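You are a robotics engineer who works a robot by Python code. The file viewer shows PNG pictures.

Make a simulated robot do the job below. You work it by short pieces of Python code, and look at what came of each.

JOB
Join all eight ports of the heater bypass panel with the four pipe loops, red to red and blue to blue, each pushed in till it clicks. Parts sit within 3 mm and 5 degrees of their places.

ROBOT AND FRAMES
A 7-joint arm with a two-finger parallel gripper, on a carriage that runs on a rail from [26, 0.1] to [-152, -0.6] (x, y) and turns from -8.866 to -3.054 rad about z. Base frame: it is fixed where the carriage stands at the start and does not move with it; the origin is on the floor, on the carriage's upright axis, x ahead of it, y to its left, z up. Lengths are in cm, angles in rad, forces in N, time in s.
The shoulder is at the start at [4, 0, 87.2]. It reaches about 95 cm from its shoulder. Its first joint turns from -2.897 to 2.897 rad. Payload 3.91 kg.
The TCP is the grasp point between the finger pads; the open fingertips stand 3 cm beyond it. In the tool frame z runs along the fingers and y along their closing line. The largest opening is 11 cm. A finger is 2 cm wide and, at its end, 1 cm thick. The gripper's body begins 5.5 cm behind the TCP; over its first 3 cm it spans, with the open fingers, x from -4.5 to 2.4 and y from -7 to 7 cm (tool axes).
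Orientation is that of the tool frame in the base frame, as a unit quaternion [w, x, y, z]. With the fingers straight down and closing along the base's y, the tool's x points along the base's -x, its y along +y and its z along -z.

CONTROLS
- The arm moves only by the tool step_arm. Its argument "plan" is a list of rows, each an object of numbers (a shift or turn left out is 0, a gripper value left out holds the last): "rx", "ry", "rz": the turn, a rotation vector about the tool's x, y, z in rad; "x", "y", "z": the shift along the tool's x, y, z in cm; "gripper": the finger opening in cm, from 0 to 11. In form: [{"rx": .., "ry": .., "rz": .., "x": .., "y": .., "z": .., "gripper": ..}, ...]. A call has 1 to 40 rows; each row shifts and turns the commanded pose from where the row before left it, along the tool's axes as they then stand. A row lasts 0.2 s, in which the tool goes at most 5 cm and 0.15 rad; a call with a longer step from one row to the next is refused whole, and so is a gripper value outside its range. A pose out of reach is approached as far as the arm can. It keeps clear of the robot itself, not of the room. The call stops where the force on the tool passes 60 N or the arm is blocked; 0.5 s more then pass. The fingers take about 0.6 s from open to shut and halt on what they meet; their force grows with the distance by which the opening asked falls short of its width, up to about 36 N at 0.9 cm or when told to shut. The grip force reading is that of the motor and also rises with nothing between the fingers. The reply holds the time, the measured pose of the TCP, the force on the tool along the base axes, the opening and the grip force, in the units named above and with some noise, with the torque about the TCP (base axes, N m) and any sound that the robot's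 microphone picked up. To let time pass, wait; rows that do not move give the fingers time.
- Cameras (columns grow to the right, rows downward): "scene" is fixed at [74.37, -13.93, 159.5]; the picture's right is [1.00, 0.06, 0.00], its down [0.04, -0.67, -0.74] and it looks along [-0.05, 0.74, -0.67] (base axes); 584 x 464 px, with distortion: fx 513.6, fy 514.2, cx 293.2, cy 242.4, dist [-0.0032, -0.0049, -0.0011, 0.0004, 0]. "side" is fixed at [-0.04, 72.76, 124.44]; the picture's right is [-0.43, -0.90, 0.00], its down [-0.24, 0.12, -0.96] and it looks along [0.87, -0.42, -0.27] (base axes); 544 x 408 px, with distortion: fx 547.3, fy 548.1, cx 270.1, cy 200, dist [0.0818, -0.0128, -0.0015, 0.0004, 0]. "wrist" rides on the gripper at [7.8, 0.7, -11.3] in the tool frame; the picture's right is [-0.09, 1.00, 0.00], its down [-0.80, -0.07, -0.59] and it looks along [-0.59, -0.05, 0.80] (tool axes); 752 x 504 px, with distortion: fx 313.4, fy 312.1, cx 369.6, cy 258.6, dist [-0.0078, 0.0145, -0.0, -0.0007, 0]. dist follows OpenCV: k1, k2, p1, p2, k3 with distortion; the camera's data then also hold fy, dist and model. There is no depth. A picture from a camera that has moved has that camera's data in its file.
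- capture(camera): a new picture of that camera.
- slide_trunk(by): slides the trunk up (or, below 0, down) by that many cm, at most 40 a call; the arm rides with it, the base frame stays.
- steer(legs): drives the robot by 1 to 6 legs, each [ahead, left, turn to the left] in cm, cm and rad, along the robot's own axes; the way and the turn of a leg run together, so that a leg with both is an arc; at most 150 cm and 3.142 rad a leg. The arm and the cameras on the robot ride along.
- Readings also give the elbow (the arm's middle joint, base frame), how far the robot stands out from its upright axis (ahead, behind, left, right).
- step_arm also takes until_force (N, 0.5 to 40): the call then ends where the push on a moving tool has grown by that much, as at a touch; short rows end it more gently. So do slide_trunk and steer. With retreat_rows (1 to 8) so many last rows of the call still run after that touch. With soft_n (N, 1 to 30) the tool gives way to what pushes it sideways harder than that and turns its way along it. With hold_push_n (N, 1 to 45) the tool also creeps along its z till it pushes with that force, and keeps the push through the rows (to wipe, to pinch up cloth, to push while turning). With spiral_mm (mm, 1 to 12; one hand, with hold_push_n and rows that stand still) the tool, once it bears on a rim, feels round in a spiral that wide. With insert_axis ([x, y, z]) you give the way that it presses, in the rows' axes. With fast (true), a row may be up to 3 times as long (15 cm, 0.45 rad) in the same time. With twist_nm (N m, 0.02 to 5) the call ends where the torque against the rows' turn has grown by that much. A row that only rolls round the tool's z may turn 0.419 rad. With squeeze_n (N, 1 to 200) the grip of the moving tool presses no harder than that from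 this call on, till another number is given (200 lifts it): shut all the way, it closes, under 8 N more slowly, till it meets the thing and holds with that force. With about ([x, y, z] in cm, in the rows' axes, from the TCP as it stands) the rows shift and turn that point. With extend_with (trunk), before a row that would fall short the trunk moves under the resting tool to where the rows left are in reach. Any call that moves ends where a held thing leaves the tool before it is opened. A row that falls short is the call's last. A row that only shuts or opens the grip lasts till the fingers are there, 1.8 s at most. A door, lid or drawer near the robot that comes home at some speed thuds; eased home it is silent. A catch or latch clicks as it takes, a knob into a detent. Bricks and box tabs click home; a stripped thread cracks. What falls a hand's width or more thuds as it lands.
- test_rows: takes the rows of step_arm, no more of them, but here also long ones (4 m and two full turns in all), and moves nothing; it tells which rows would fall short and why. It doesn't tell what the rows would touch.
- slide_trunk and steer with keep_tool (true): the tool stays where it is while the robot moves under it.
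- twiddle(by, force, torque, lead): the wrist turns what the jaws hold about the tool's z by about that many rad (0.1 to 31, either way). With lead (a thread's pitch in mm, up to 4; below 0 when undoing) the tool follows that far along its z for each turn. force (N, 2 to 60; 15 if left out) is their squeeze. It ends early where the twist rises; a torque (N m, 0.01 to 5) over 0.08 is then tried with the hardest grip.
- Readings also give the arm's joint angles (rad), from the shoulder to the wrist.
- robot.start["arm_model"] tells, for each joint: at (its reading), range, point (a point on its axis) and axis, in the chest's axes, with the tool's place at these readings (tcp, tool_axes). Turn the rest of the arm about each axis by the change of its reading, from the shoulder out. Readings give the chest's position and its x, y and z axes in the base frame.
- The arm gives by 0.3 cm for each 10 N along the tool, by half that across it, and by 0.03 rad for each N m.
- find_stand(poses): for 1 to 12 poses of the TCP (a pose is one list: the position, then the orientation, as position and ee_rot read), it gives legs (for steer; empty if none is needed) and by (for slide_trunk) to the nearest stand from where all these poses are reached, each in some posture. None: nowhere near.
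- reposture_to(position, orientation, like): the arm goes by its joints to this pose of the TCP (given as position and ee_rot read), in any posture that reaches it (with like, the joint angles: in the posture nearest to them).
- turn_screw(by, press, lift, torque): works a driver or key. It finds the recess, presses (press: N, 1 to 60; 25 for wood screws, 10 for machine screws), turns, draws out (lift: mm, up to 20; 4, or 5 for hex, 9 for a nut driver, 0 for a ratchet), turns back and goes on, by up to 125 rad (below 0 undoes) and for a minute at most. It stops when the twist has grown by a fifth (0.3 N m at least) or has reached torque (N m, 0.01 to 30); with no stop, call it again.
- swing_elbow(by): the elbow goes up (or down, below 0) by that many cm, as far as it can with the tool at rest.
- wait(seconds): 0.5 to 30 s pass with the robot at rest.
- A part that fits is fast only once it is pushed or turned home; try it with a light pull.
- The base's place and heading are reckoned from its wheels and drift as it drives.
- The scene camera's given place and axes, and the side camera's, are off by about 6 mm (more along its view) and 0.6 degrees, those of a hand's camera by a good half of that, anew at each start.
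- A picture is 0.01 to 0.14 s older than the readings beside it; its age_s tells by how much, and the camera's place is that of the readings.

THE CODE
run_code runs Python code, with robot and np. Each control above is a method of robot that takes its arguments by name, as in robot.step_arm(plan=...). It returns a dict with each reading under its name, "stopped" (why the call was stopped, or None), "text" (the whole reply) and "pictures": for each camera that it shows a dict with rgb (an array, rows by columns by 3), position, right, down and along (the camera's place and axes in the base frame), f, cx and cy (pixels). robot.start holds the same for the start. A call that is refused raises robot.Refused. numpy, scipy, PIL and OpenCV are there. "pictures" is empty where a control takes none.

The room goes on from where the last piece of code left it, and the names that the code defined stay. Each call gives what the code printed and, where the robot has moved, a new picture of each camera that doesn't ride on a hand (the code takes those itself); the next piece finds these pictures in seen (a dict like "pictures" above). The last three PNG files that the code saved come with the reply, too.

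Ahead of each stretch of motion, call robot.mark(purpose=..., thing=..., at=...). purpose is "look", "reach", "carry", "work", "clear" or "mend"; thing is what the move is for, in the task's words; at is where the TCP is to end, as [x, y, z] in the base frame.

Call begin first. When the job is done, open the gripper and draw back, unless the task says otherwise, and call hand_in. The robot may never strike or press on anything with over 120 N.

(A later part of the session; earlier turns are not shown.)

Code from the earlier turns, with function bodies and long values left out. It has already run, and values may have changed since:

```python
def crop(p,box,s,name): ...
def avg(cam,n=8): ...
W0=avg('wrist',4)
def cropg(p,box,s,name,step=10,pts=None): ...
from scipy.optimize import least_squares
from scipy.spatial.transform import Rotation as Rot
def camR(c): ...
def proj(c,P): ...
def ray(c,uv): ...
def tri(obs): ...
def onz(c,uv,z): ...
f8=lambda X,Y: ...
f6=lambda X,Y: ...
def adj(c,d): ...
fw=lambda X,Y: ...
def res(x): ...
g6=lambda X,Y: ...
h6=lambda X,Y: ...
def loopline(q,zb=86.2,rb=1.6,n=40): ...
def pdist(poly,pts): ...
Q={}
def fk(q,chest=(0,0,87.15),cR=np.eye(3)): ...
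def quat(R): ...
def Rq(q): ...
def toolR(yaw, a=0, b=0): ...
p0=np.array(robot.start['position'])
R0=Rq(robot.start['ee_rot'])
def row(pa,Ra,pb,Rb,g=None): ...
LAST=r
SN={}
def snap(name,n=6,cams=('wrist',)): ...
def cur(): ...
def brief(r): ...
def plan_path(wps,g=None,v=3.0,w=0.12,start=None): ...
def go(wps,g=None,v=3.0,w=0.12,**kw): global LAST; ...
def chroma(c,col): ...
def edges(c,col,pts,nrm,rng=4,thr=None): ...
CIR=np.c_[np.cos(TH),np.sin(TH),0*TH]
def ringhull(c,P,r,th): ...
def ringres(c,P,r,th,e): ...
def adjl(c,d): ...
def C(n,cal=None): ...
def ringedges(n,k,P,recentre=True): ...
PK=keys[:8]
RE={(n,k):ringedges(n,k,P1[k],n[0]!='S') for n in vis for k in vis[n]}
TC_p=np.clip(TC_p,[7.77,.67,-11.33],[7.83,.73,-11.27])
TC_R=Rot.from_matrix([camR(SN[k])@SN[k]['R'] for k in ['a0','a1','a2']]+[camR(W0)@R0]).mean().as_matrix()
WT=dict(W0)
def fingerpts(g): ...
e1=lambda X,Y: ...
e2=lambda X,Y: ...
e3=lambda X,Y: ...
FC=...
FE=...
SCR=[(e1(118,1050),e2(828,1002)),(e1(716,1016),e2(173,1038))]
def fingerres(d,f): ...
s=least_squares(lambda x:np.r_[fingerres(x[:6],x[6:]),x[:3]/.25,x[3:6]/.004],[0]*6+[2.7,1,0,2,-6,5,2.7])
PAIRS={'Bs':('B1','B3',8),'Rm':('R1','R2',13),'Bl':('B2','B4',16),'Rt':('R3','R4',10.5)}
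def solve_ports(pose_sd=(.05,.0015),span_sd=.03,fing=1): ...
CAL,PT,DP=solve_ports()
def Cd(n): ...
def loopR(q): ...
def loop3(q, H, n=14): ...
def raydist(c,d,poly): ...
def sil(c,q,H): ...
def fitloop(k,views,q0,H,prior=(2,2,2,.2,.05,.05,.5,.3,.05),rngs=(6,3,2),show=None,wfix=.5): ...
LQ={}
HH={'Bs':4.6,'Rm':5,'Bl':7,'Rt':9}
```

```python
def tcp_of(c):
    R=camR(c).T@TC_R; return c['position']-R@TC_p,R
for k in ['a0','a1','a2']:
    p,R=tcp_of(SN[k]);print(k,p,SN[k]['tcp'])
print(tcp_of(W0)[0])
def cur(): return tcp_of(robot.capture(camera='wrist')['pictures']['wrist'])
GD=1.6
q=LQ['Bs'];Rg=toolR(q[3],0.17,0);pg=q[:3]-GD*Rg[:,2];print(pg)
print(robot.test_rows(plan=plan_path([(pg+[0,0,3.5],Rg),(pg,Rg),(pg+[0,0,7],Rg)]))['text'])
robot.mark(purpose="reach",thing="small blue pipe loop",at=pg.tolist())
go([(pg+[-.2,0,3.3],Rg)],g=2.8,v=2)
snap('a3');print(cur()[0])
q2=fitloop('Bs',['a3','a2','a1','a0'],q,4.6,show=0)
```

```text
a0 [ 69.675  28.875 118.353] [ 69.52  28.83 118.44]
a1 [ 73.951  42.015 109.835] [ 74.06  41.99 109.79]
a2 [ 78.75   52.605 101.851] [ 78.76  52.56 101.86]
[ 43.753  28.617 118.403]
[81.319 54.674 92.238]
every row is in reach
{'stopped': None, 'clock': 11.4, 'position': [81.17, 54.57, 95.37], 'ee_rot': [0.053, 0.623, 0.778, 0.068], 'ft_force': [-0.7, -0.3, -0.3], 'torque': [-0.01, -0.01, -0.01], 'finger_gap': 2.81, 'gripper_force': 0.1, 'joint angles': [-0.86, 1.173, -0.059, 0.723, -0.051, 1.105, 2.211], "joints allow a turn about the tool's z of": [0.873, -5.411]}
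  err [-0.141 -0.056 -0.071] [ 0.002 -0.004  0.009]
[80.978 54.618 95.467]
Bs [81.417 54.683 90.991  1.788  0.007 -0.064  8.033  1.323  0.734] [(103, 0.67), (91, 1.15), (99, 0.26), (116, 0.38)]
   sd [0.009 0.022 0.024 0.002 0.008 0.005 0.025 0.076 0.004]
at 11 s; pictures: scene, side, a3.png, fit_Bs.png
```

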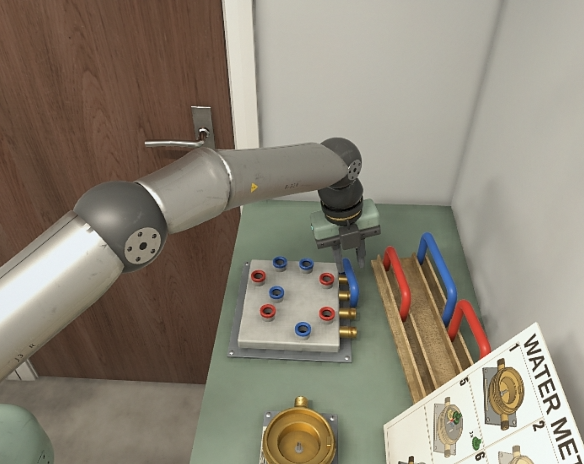

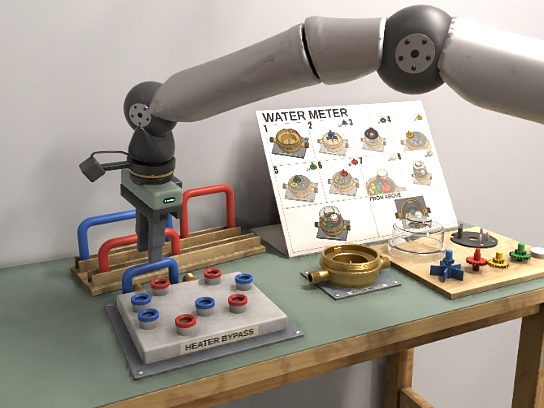

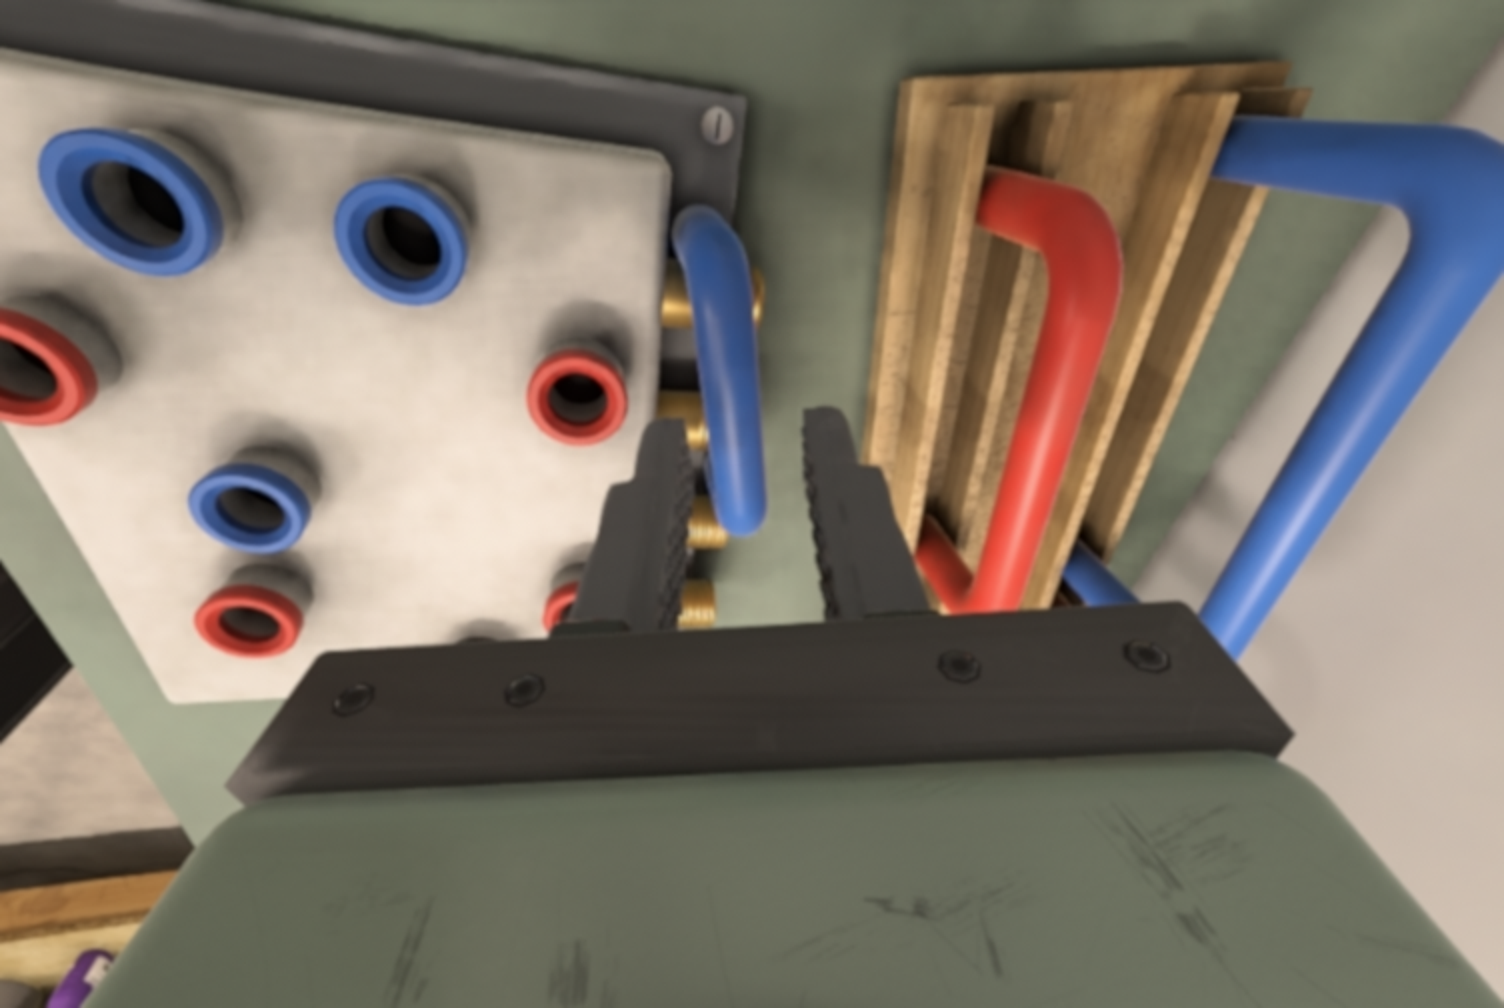

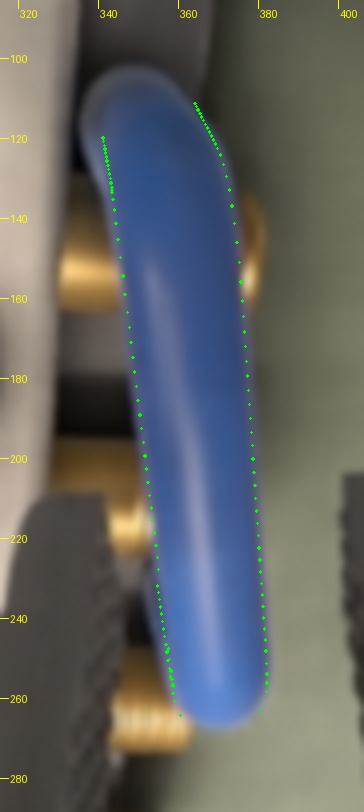

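```python
for k in ['B1','B2','B3','R2','R3']: RE[('a3',k)]=ringedges('a3',k,PT[k])
CAL,PT,DP=solve_ports(pose_sd=(.08,.002))
def tcp_vis(n):
    return tcp_of(adjl(SN[n],DP[n]))
for n in ['a0','a1','a2','a3']: print(n,tcp_vis(n)[0],tcp_of(SN[n])[0],SN[n]['tcp'])
for k in ['Rt','Bl','Rm','Bs']:
    LQ[k]=fitloop(k,['a3','a2','a1','a0','SC','SD'],LQ[k],HH[k])
p,R=tcp_vis('a3');q=LQ['Bs'];print(R.T@(q[:3]-p),R.T@loopR(q))
```

```text
136.50458848268735 {'wrist': array([-0.256, -0.288, -0.026, -0.   ,  0.003, -0.002]), 'scene': array([ 0.436,  0.493,  0.006,  0.002, -0.001, -0.006]), 'side': array([ 0.557, -0.084,  0.29 ,  0.003,  0.006, -0.003])} 1.3436619496096125 0.4149235524331102 0.3258305829450815 [ 2.926  0.958  0.075  2.267 -6.426  4.632  2.543]
sd [0.027 0.106 0.141 0.002 0.002 0.001] [0.061 0.054] 0.17828223834720727
{'a0': array([-0.051, -0.063, -0.135,  0.003,  0.001, -0.   ]), 'a1': array([ 0.025, -0.03 ,  0.014, -0.   ,  0.   , -0.   ]), 'a2': array([-0.008, -0.016,  0.018, -0.001, -0.   , -0.001]), 'a3': array([ 0.103, -0.012,  0.044, -0.001, -0.   , -0.002])}
a1 0.17; SD 0.36; a3 0.48; a2 0.34; SC 0.09; a0 0.2; 
B1 B3 [68.07  58.311 89.673] [68.097 50.307 89.673] 8.004 1.5742
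R1 R2 [64.277 54.293 89.673] [77.262 54.314 89.673] 12.985 -3.1399
B2 B4 [73.26  58.125 89.673] [73.296 42.125 89.673] 15.999 1.573
R3 R4 [66.91  45.816 89.673] [77.395 45.827 89.673] 10.485 -3.1405
a0 [ 69.504  28.854 118.398] [ 69.675  28.875 118.353] [ 69.52  28.83 118.44]
a1 [ 73.963  42.046 109.808] [ 73.951  42.015 109.835] [ 74.06  41.99 109.79]
a2 [ 78.744  52.589 101.837] [ 78.75   52.605 101.851] [ 78.76  52.56 101.86]
a3 [81.085 54.61  95.446] [80.978 54.618 95.467] [81.17 54.57 95.37]
Rt [100.032  38.603  96.854   1.729   0.007   0.005  10.517   1.935   0.696] [(20, 0.2), (36, 0.18), (98, 0.1), (137, 0.07)]
   sd [0.034 0.041 0.035 0.006 0.007 0.008 0.034 0.121 0.01 ]
Bl [97.423 54.87  94.73   1.731  0.002  0.004 16.033  1.893  0.719] [(86, 0.26), (127, 0.19), (93, 0.22), (72, 0.21), (125, 0.13), (124, 0.06)]
   sd [0.023 0.013 0.018 0.002 0.002 0.006 0.018 0.034 0.004]
Rm [90.197 54.226 92.673  1.73   0.004 -0.005 12.969  1.892  0.738] [(101, 0.2), (117, 0.18), (104, 0.18), (57, 0.25), (114, 0.1), (135, 0.05)]
   sd [0.02  0.018 0.025 0.002 0.003 0.006 0.026 0.037 0.003]
Bs [81.527 54.714 90.644  1.786  0.015 -0.017  8.004  1.224  0.75 ] [(95, 0.63), (97, 0.39), (99, 0.19), (115, 0.27), (98, 0.12), (115, 0.09)]
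   sd [0.007 0.017 0.018 0.002 0.006 0.005 0.021 0.052 0.003]
[ 0.001 -0.378  4.809] [[ 1.     0.009  0.016]
 [ 0.006 -0.988  0.156]
 [ 0.017 -0.155 -0.988]]
at 11 s; pictures: none, as the robot has not moved
```

```python
def cur():
    p,R=tcp_of(robot.capture(camera='wrist')['pictures']['wrist'])
    return (p+np.array(LAST['position']))/2,Rot.from_matrix([R,Rq(LAST['ee_rot'])]).mean().as_matrix()
def go(wps,g=None,v=3.0,w=0.12,start=None,pre=[],post=[],**kw):
    global LAST
    rows=pre+plan_path(wps,g,v,w,start)+post
    t=robot.test_rows(plan=rows)
    if 'every row' not in t['text']: raise Exception(t['text'])
    LAST=robot.step_arm(plan=rows,**kw); brief(LAST)
    p,R=cur(); print('  err',p-wps[-1][0],Rot.from_matrix(R@wps[-1][1].T).as_rotvec())
    return LAST
q=LQ['Bs'];Rg=toolR(q[3],0.17,0);pg=q[:3]-GD*Rg[:,2]
go([(pg,Rg)],v=1.0,start=tcp_vis('a3'),post=[{},{'gripper':0}])
snap('g1',cams=('wrist','side','scene'))
cropg(SN['g1_side'],(90,200,240,340),6,'d1.png')
```

```text
{'stopped': None, 'clock': 13.1, 'position': [81.44, 54.65, 92.04], 'ee_rot': [0.054, 0.629, 0.773, 0.067], 'ft_force': [0.9, 0.7, 1.1], 'mean force': [-0.19, -0.04, 0.01], 'torque': [-0.02, -0.02, -0.02], 'finger_gap': 1.45, 'gripper_force': 35.7, 'joint angles': [-0.862, 1.237, -0.065, 0.684, -0.047, 1.08, 2.232], "joints allow a turn about the tool's z of": [0.873, -5.411]}
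  err [ 0.202  0.104 -0.178] [ 0.002 -0.003 -0.011]
at 13 s; pictures: scene, side, g1.png, d1.png
```

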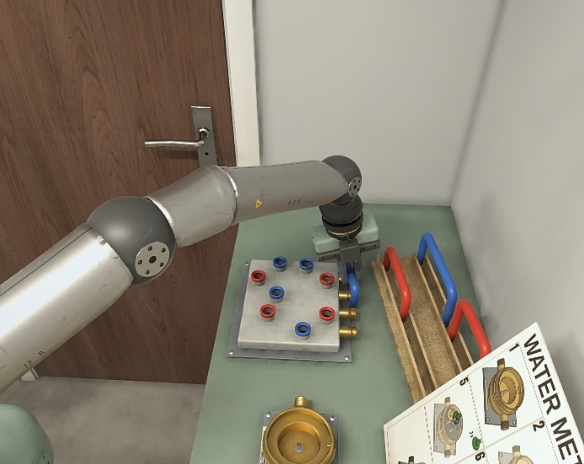

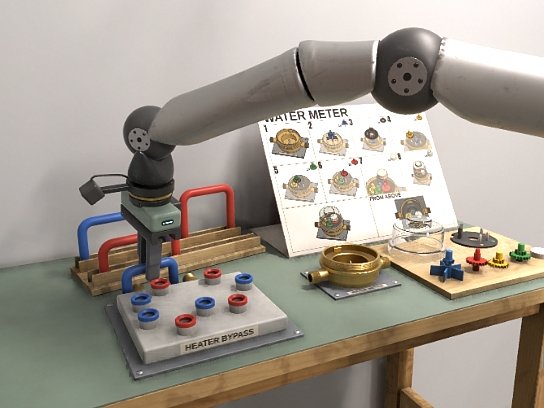

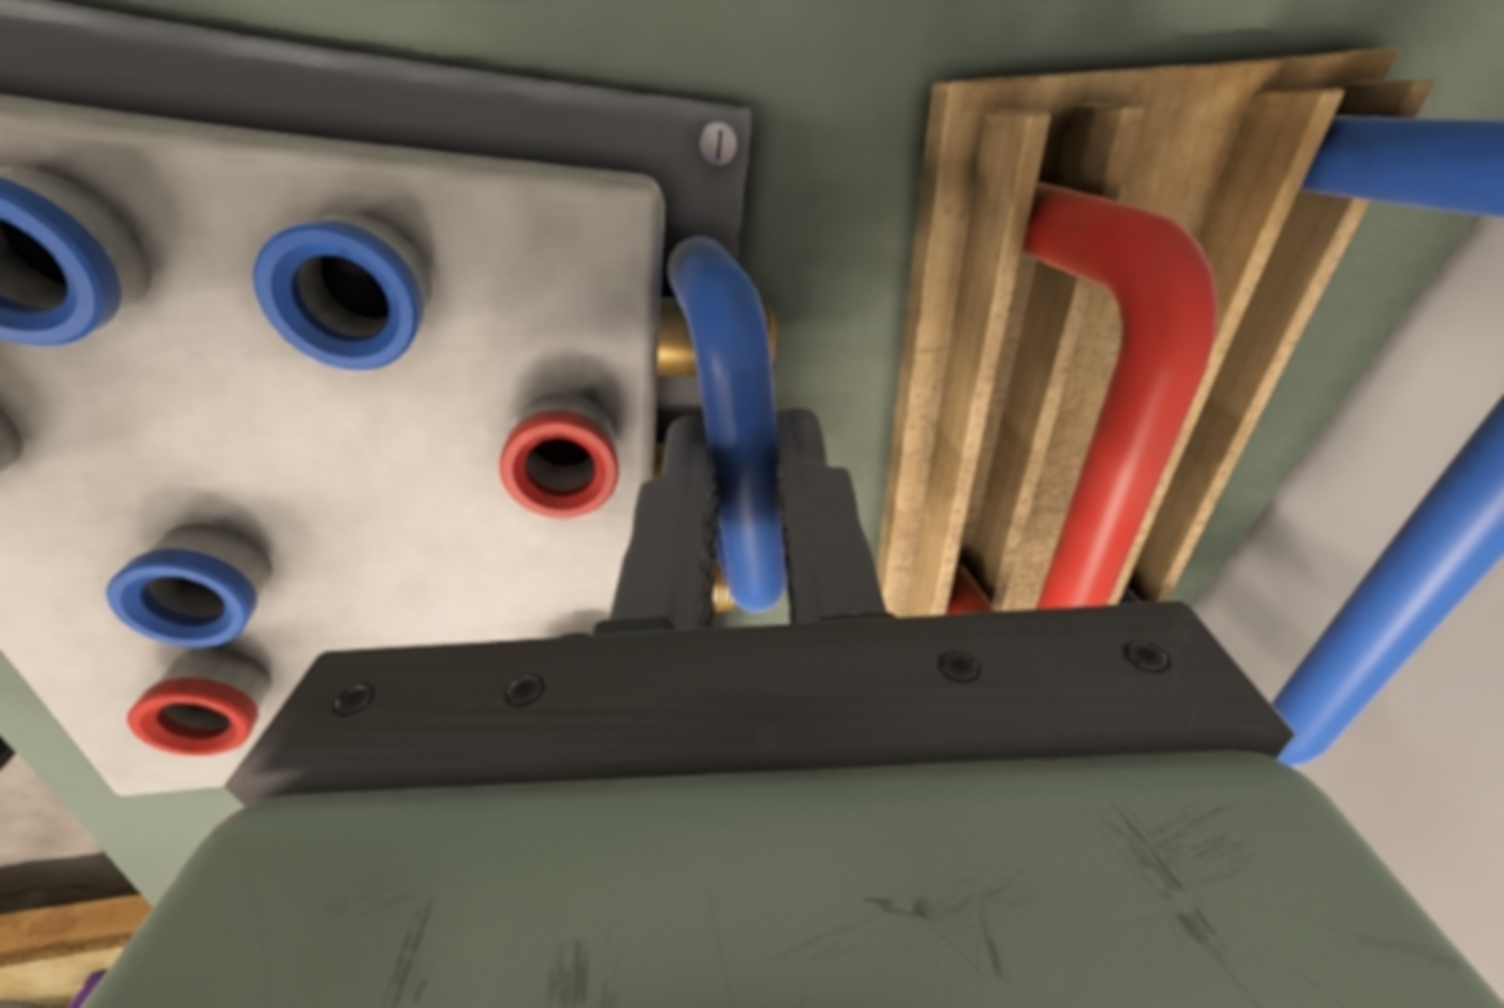

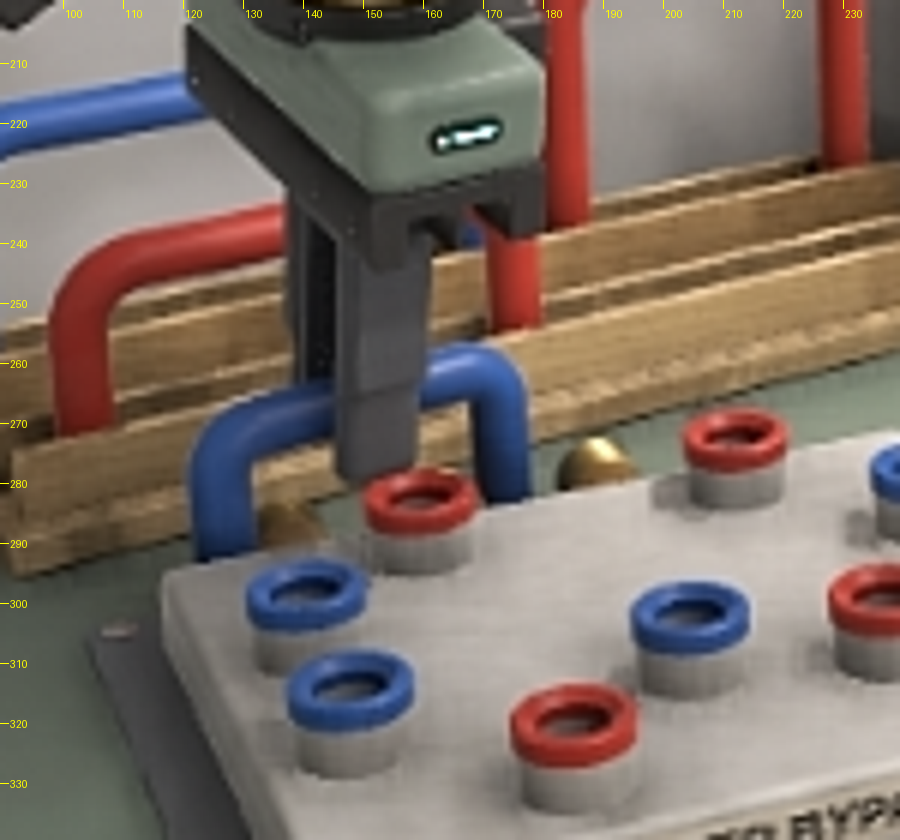

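```python
def locate(n,ks=None,show=False,add=False):
    c0=C(n);d=np.zeros(6)
    for rg in (6,3,2):
        c=adjl(c0,d);E={}
        for k in ks or PK:
            if (PT[k]-c['position'])@c['along']<3: continue
            uv,h=ringhull(c,PT[k],1.344,.415); e=edges(c,k[0],uv[h.simplices].mean(1),h.equations[:,:2],rng=rg)
            if len(e)>15:E[k]=e
        f=lambda d:np.concatenate([ringres(adjl(c0,d),PT[k],1.344,.415,e)-.33 for k,e in E.items()])
        d=least_squares(lambda d:np.r_[np.sign(r_:=f(d))*np.sqrt(np.log1p((r_/.8)**2)),d/np.repeat([.08,.002],3)],d).x
    DP[n]=d;print('locate',n,d,{k:len(e) for k,e in E.items()},f(d).std().round(2),tcp_vis(n)[0])
    if add:
        for k,e in E.items():
            RE[(n,k)]=e[np.abs(ringres(adjl(c0,d),PT[k],1.344,.415,e)-.33)<1]
    return tcp_vis(n)
p,R=locate('g1',['B1','B2','B3','R2','R3'],add=True)
q=fitloop('Bs',['g1','g1_side','g1_scene'],LQ['Bs'],4.6,prior=(.3,.3,.1,.05,.02,.05,.02,.03,.01))
print(R.T@(q[:3]-p),R.T@loopR(q))
HP,HR=R.T@(q[:3]-p),R.T@loopR(q)
def target(k,z,yaw=None):
    a,b,l=PAIRS[k];d=PT[a]-PT[b];m=(PT[a]+PT[b])/2
    RL=Rot.from_euler('z',np.arctan2(d[1],d[0])).as_matrix(); R=RL@HR.T
    return np.r_[m[:2],z]-R@HP,R
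pt,Rt=target('Bs',96.3);print(pt,Rt)
robot.mark(purpose="carry",thing="small blue pipe loop",at=pt.tolist())
go([(p+[0,0,3.5],R),(p+[-.3,0,6.0],R),(p+[-3,0,6.9],R),(pt+[1.5,0,1.2],Rt),(pt,Rt)],v=1.8,start=(p,R))
snap('h1',cams=('wrist','side','scene'))
cropg(SN['h1_side'],(110,210,260,350),6,'d1.png')
cropg(SN['h1_scene'],(220,200,340,320),7,'d2.png')
```

```text
locate g1 [-0.068  0.065 -0.033 -0.001 -0.001 -0.002] {'B2': 62, 'B3': 46, 'R2': 59, 'R3': 46} 0.51 [81.405 54.812 92.106]
Bs [81.648 54.776 90.661  1.787  0.005  0.026  8.006  1.215  0.758] [(68, 0.42), (84, 0.09), (68, 0.11)]
   sd [0.01  0.031 0.031 0.002 0.009 0.007 0.019 0.029 0.004]
[-0.086 -0.022  1.463] [[ 1.    -0.012  0.007]
 [-0.013 -0.98   0.198]
 [ 0.004 -0.198 -0.98 ]]
[67.817 54.388 97.739] [[ 0.009  0.98   0.198]
 [ 1.    -0.01   0.005]
 [ 0.007  0.198 -0.98 ]]
{'stopped': None, 'clock': 16.4, 'position': [67.74, 54.06, 97.76], 'ee_rot': [0.068, 0.704, 0.703, 0.069], 'ft_force': [0.3, 0.8, -0.4], 'torque': [0.0, 0.02, -0.03], 'finger_gap': 1.45, 'gripper_force': 35.8, 'joint angles': [-1.087, 0.867, -0.138, 1.274, -0.073, 0.901, 2.62], "joints allow a turn about the tool's z of": [0.873, -6.109]}
  err [-0.081 -0.221  0.042] [-0.004  0.004  0.006]
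at 16 s; pictures: scene, side, h1.png, d1.png, d2.png
```

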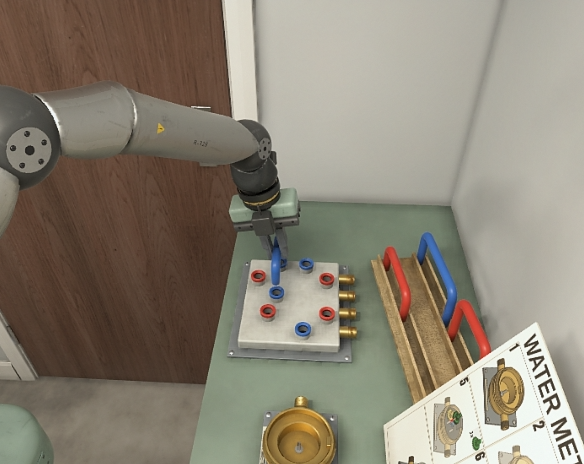

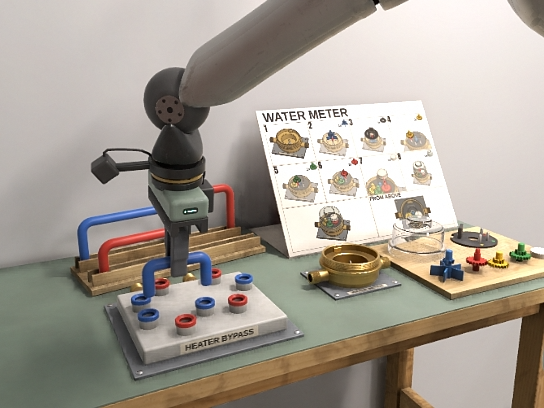

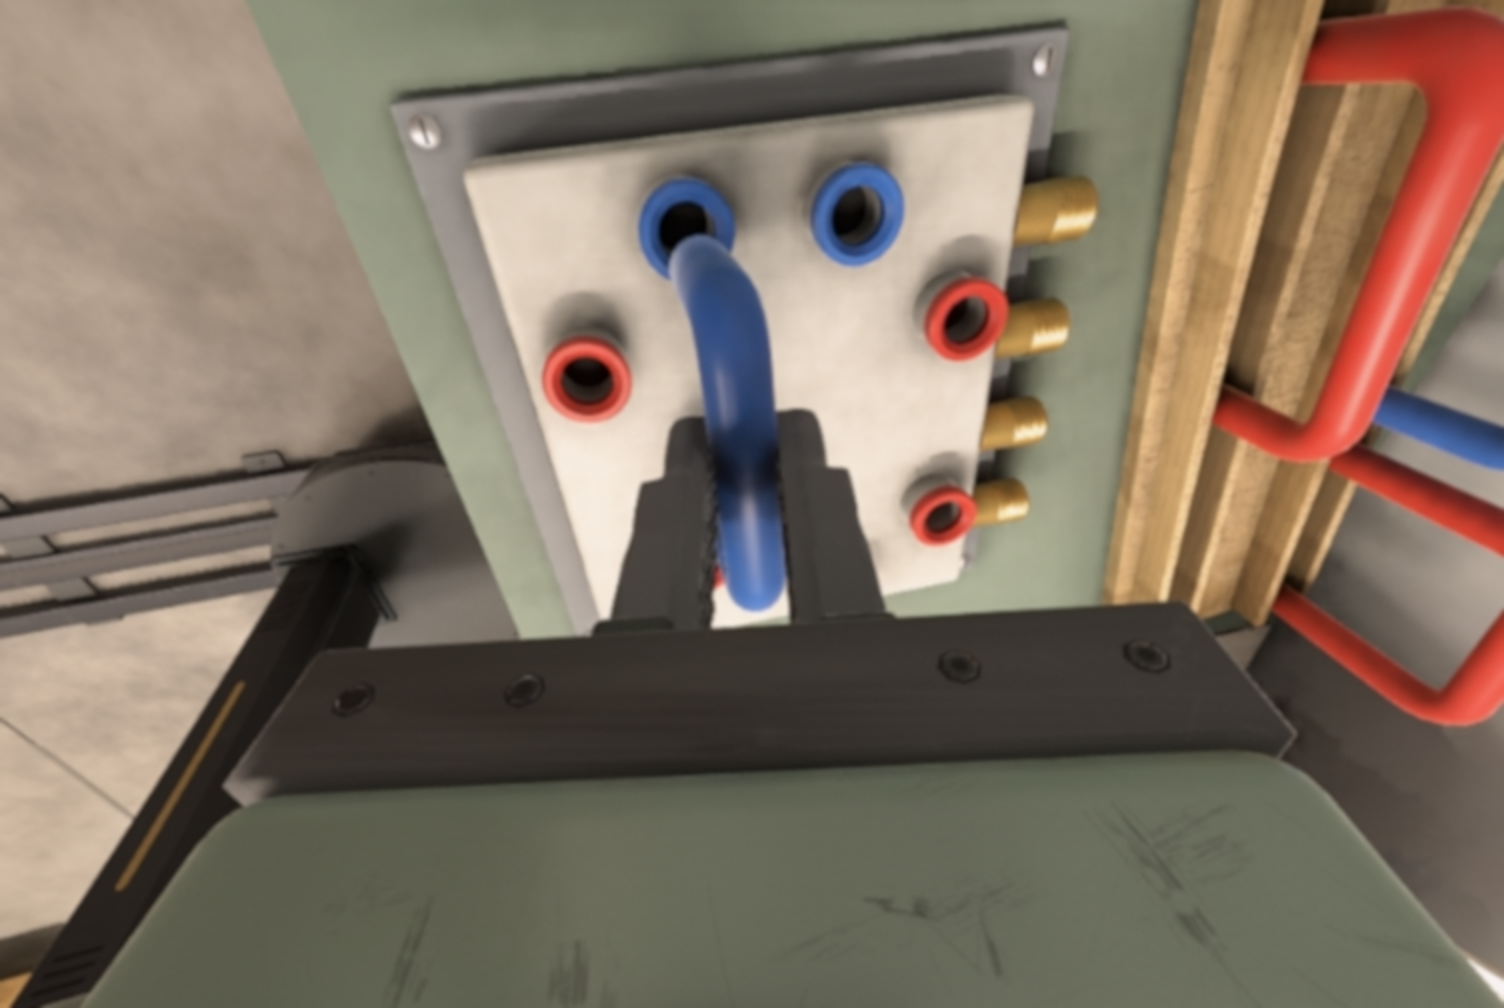

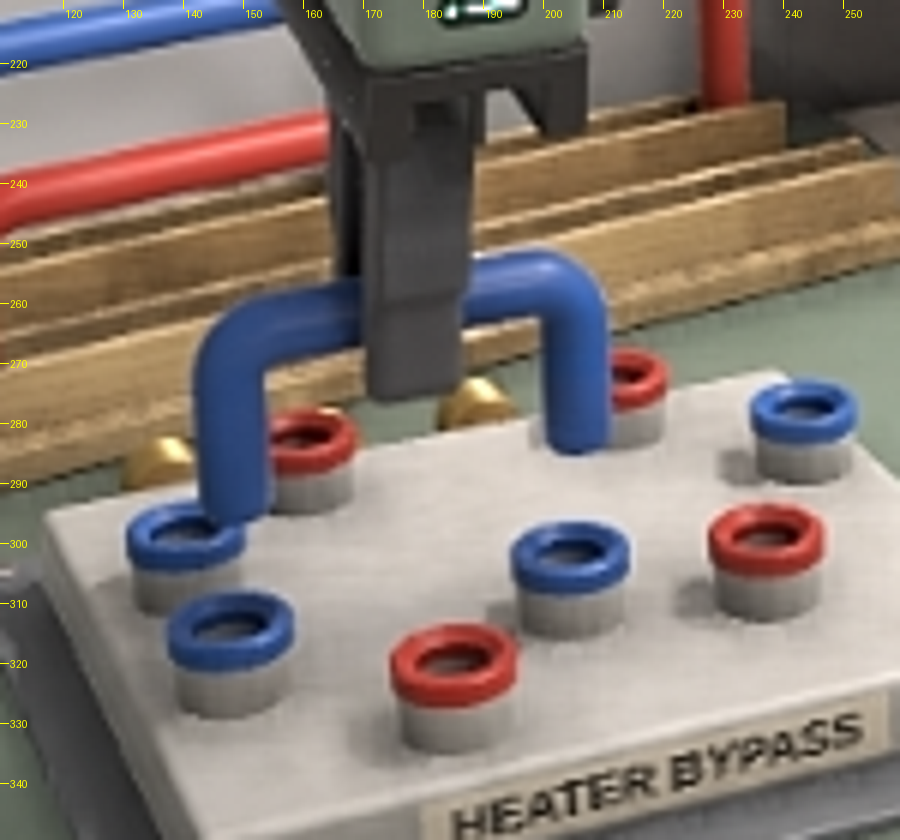

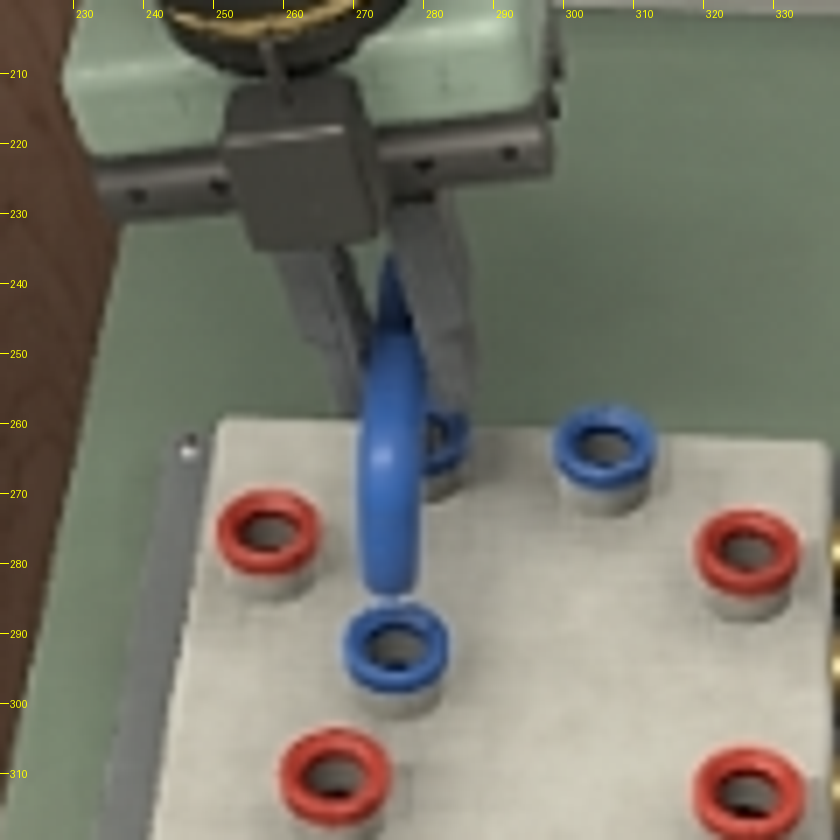

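```python
p,R=locate('h1',['B2','R1','R2','R4'],add=True)
CAL,PT,DP=solve_ports(pose_sd=(.08,.002))
def qof(p,R,k):
    return np.r_[p+R@HP,Rot.from_matrix(R@HR).as_euler('ZYX'),LQ[k][6:]]
p,R=tcp_vis('h1')
q=fitloop('Bs',['h1','h1_side','h1_scene'],qof(p,R,'Bs'),4.0,prior=(.3,.3,.3,.03,.03,.05,.02,.03,.01),show=0)
print(qof(p,R,'Bs'))
print(R.T@(q[:3]-p),R.T@loopR(q))
def legends(q,H): return np.concatenate([(CIR[::4]*.7+[s*q[6]/2,0,-H])@loopR(q).T+q[:3] for s in(-1,1)])
cropg(SN['h1_side'],(125,240,225,330),10,'d1.png',10,proj(C('h1_side'),legends(q,4.3)))
```

```text
locate h1 [ 0.026  0.095 -0.066 -0.003  0.002 -0.001] {'B2': 74, 'R1': 74, 'R2': 72, 'R4': 74} 0.38 [67.756 54.199 97.942]
170.3051370910361 {'wrist': array([-0.257, -0.309, -0.017, -0.001,  0.004, -0.002]), 'scene': array([ 0.394,  0.483, -0.026,  0.002, -0.002, -0.007]), 'side': array([ 0.543, -0.051,  0.272,  0.004,  0.006, -0.003])} 1.3471051319771754 0.41013717306412756 0.3186996710881929 [ 2.934  0.958  0.075  2.273 -6.412  4.633  2.544]
sd [0.024 0.104 0.139 0.001 0.001 0.001] [0.05  0.045] 0.17338933857212888
{'a0': array([-0.042, -0.084, -0.121,  0.004,  0.001,  0.   ]), 'a1': array([ 0.035, -0.05 ,  0.023,  0.   ,  0.   ,  0.   ]), 'a2': array([ 0.008, -0.046,  0.03 , -0.001, -0.   , -0.   ]), 'a3': array([ 0.121, -0.043,  0.064,  0.   , -0.   , -0.002]), 'g1': array([-0.052,  0.033, -0.001, -0.001, -0.001, -0.001]), 'h1': array([ 0.04 ,  0.069, -0.05 , -0.002,  0.002, -0.001])}
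h1 0.33; a1 0.16; SD 0.36; a3 0.48; g1 0.37; a2 0.33; SC 0.09; a0 0.21; 
B1 B3 [68.089 58.332 89.612] [68.114 50.322 89.612] 8.011 1.5739
R1 R2 [64.292 54.313 89.612] [77.283 54.335 89.612] 12.991 -3.1399
B2 B4 [73.283 58.143 89.612] [73.309 42.138 89.612] 16.005 1.5725
R3 R4 [66.921 45.83  89.612] [77.405 45.841 89.612] 10.484 -3.1406
Bs [68.058 54.096 96.455  1.575  0.001  0.008  8.01   1.218  0.747] [(70, 0.32), (113, 0.08), (69, 0.25)]
   sd [0.007 0.027 0.026 0.002 0.008 0.007 0.018 0.028 0.004]
[68.034 54.136 96.468  1.581  0.006  0.003  8.004  1.224  0.75 ]
[-0.126 -0.001  1.481] [[ 1.    -0.006  0.001]
 [-0.006 -0.979  0.202]
 [-0.    -0.202 -0.979]]
at 16 s; pictures: fit_Bs.png, d1.png
```

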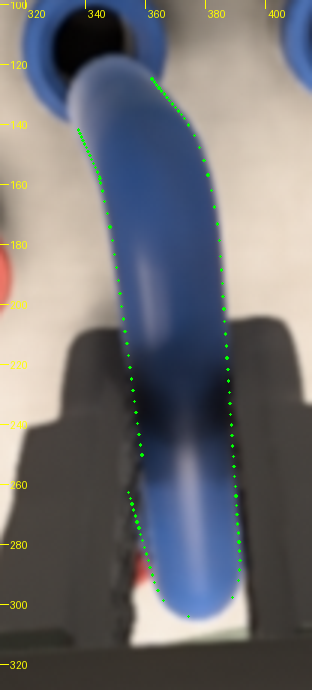

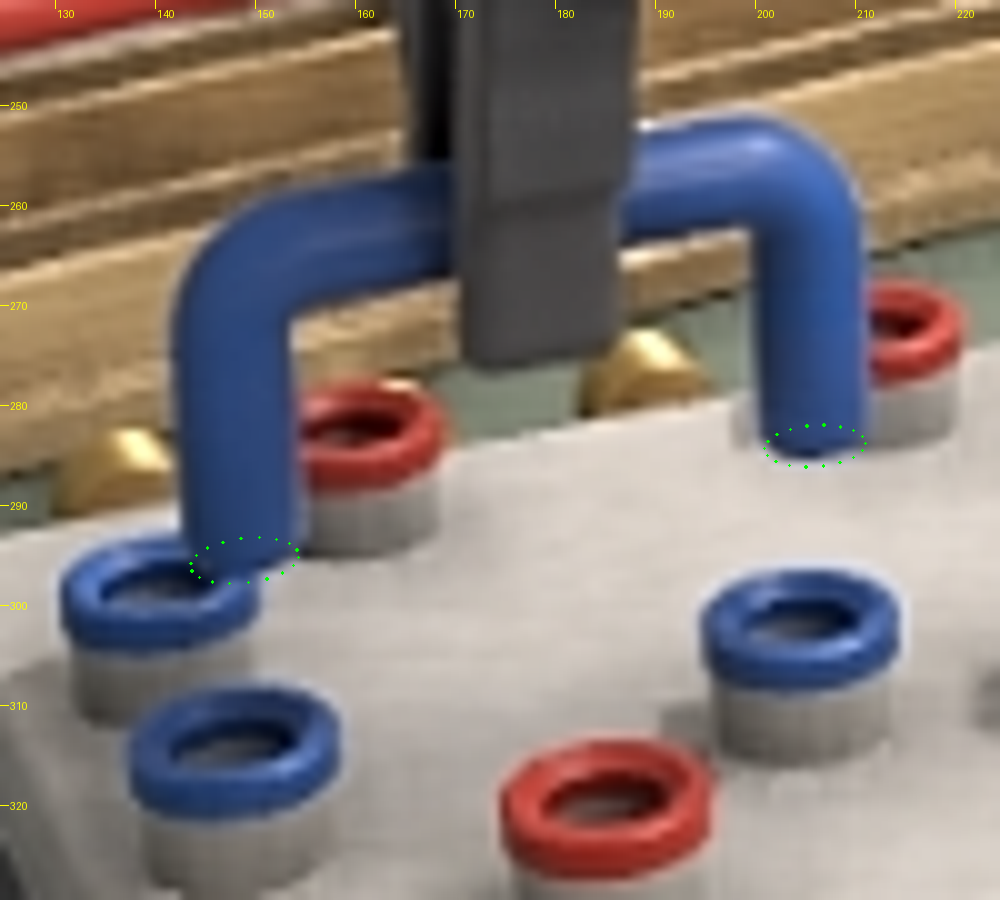

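```python
HP,HR=R.T@(q[:3]-p),R.T@loopR(q)
LEG={'Bs':4.2,'Rm':6.25,'Bl':8.35,'Rt':10.45}
pt,Rt=target('Bs',89.61+4.2+.3)
robot.mark(purpose="carry",thing="small blue pipe loop",at=pt.tolist())
go([(pt,Rt)],v=.8,start=(p,R))
def check(n,k,ks,H=None,show=None,crops=True):
    snap(n,cams=('wrist','side','scene'))
    p,R=locate(n,ks); q0=qof(p,R,k)
    q=fitloop(k,[n,n+'_side',n+'_scene'],q0,min(LEG[k]-.3,q0[2]-90.2),prior=(.15,.15,.15,.02,.02,.03,.02,.03,.01),show=show,rngs=(4,2,2))
    a,b,l=PAIRS[k]
    for nm,qq in(('hand',q0),('fit',q)):
        e=np.array([[l/2,0,-LEG[k]],[-l/2,0,-LEG[k]]])@loopR(qq).T+qq[:3]; print(nm,'tips-ports',e[0]-PT[a],e[1]-PT[b],qq[3:6])
    if crops: cropg(SN[n+'_side'],(110,200,290,350),5,'d1.png')
    return p,R,q
p,R,q=check('h2','Bs',['B2','R1','R2','R4'])
```

```text
{'stopped': None, 'clock': 17.6, 'position': [67.68, 54.33, 95.54], 'ee_rot': [0.071, 0.704, 0.703, 0.072], 'ft_force': [-0.6, 1.1, 0.0], 'torque': [-0.02, 0.0, -0.02], 'finger_gap': 1.45, 'gripper_force': 36.4, 'joint angles': [-1.096, 0.902, -0.145, 1.278, -0.075, 0.86, 2.632], "joints allow a turn about the tool's z of": [0.873, -6.109]}
  err [-0.012 -0.078 -0.02 ] [0.    0.001 0.002]
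locate h2 [-0.113 -0.006 -0.046 -0.002 -0.001  0.001] {'B2': 74, 'R1': 70, 'R2': 71, 'R4': 74} 0.5 [67.769 54.434 95.567]
Bs [68.057 54.328 94.14   1.572  0.005 -0.004  8.013  1.22   0.747] [(63, 0.28), (107, 0.09), (66, 0.31)]
   sd [0.007 0.029 0.027 0.002 0.008 0.008 0.018 0.028 0.004]
hand tips-ports [-0.046 -0.033  0.297] [-0.045 -0.022  0.309] [1.574 0.002 0.002]
fit tips-ports [-0.02  -0.026  0.308] [-0.034 -0.015  0.349] [ 1.572  0.005 -0.004]
at 18 s; pictures: scene, side, h2.png, d1.png
```

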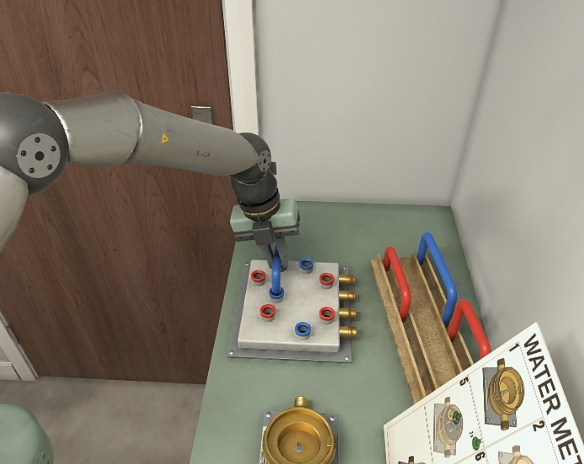

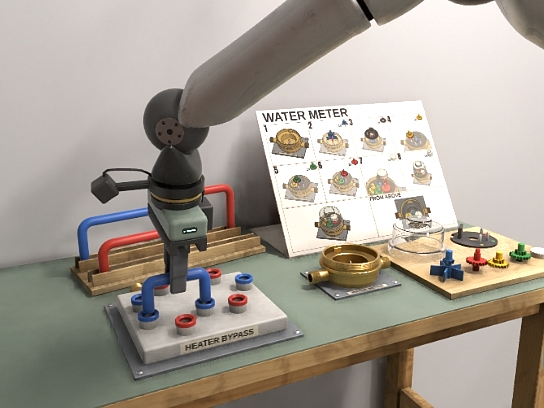

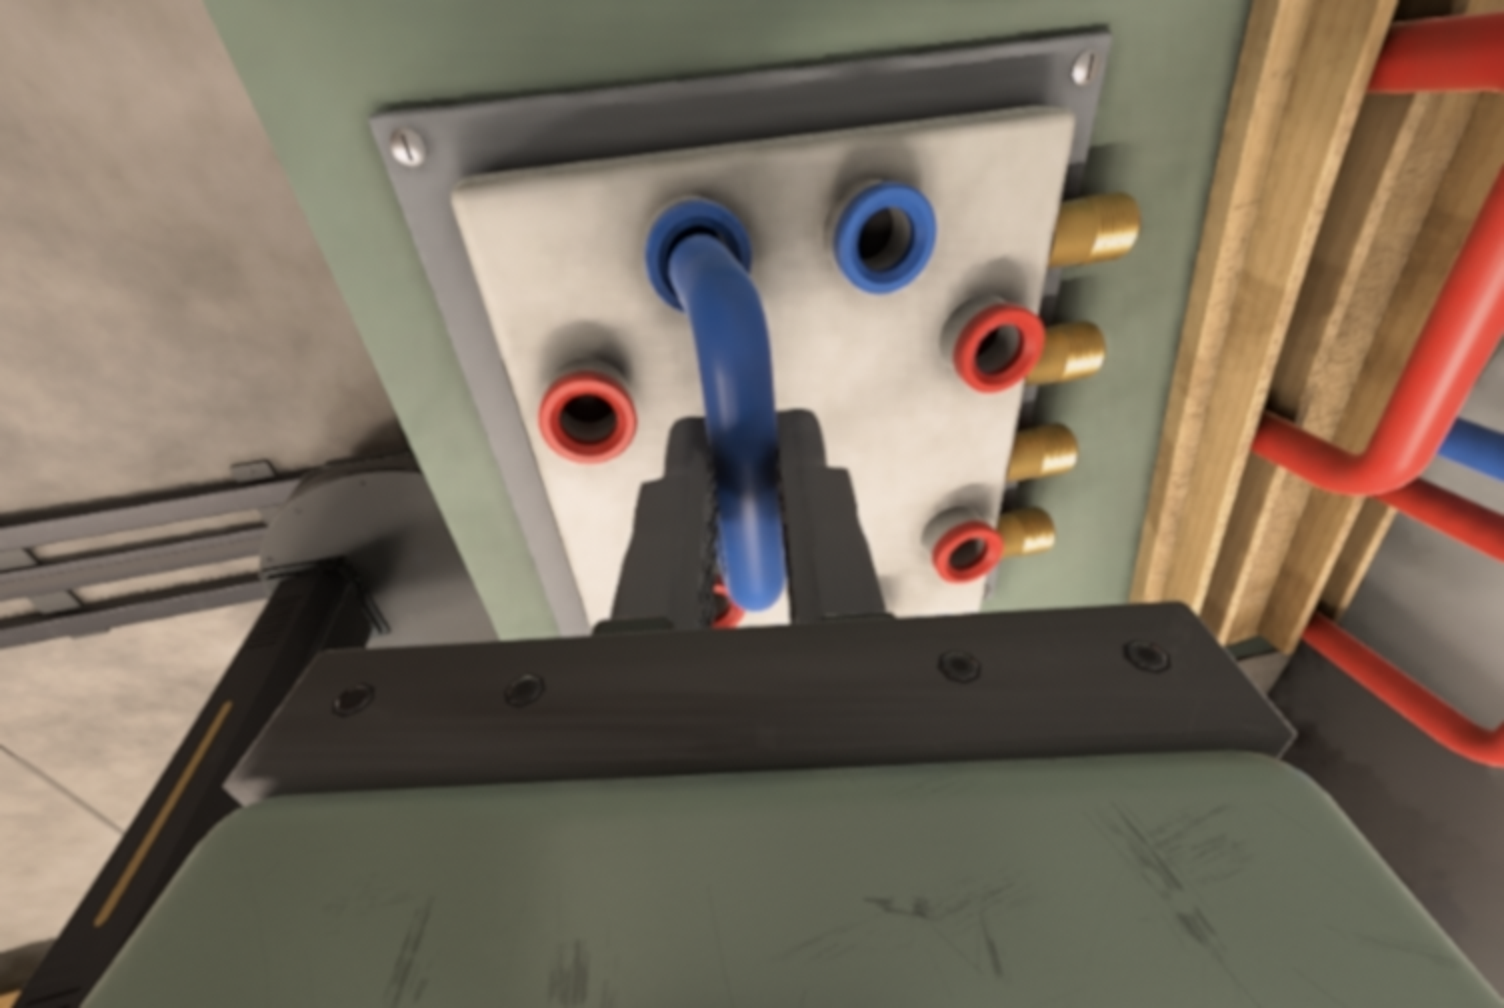

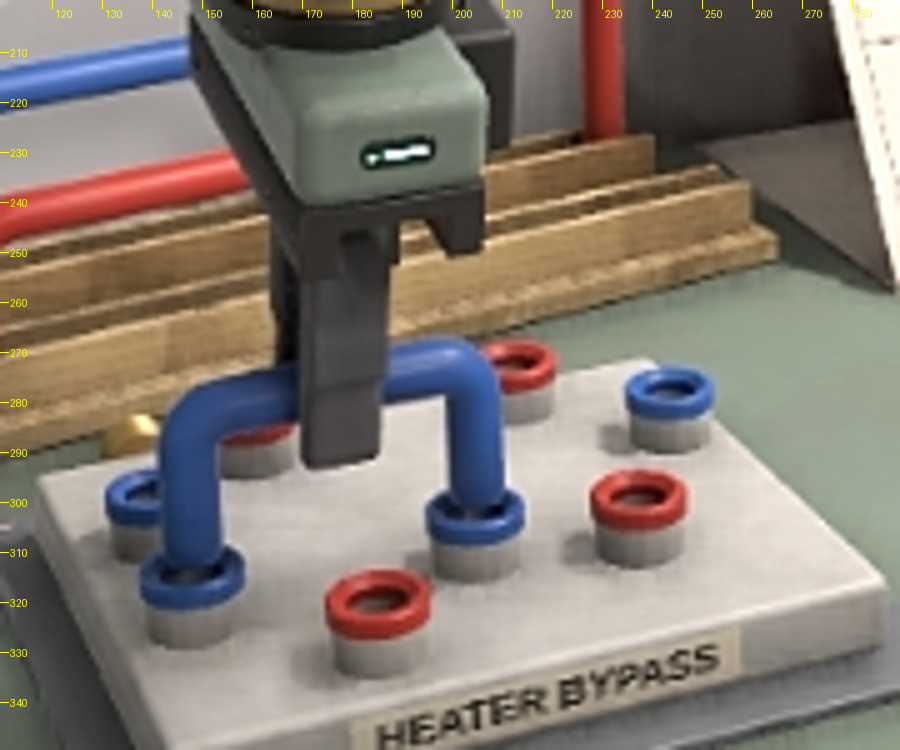

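```python
def shift(d,R,step=.2,post=[],**kw):
    global LAST
    d=np.array(d,float);n=int(np.ceil(np.linalg.norm(d)/step)); t=R.T@d/n
    LAST=robot.step_arm(plan=[dict(x=float(t[0]),y=float(t[1]),z=float(t[2])) for i in range(n)]+post,**kw); brief(LAST); return LAST
robot.mark(purpose="work",thing="small blue pipe loop",at=(p+[0,0,-2.2]).tolist())
r=shift([0.05,0.02,-3.2],R,step=.25,until_force=28);print(r['text'])
p,R,q=check('h3','Bs',['B2','R1','R2','R4'])
```

```text
{'stopped': None, 'clock': 20.4, 'position': [67.81, 54.23, 93.56], 'ee_rot': [0.071, 0.703, 0.704, 0.075], 'ft_force': [-2.6, -3.6, 26.4], 'torque': [-0.14, -0.02, 0.08], 'finger_gap': 1.45, 'gripper_force': 35.8, 'joint angles': [-1.1, 0.937, -0.15, 1.276, -0.073, 0.822, 2.635], "joints allow a turn about the tool's z of": [0.873, -6.109], 'heard': 'snap'}
clock: 20.4
position: [67.81, 54.23, 93.56]
ee_rot: [0.071, 0.703, 0.704, 0.075]
ft_force: [-2.6, -3.6, 26.4]
torque: [-0.14, -0.02, 0.08]
finger_gap: 1.45
gripper_force: 35.8
joint angles: [-1.1, 0.937, -0.15, 1.276, -0.073, 0.822, 2.635]
elbow: [45.26, 28.87, 131.57]
joints allow a turn about the tool's z of: [0.873, -6.109]
trunk travel left (down, up): [-56.7, 2.3]
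robot x, y, heading: [25.66, -0.09, -0.0]
stands out: [46.3, 198.9, 64.5, 20.9]
chest position: [25.73, -0.11, 112.26]
chest axes: [[1.0, 0.0014, 0.0011], [-0.0014, 1.0, 0.0014], [-0.0011, -0.0014, 1.0]]
heard: snap
locate h3 [ 0.024 -0.078 -0.127 -0.002  0.001  0.001] {'B2': 63, 'R1': 64, 'R2': 64, 'R4': 65} 0.67 [67.792 54.468 93.565]
Bs [68.078 54.369 92.184  1.57   0.004 -0.012  8.009  1.223  0.746] [(44, 0.46), (110, 0.1), (70, 0.24)]
   sd [0.008 0.03  0.028 0.002 0.009 0.017 0.018 0.028 0.005]
hand tips-ports [ 0.007  0.02  -1.69 ] [ 0.026  0.031 -1.704] [ 1.576 -0.002 -0.005]
fit tips-ports [ 0.039  0.02  -1.644] [ 0.012  0.031 -1.612] [ 1.57   0.004 -0.012]
at 20 s; pictures: scene, side, h3.png, d1.png
```

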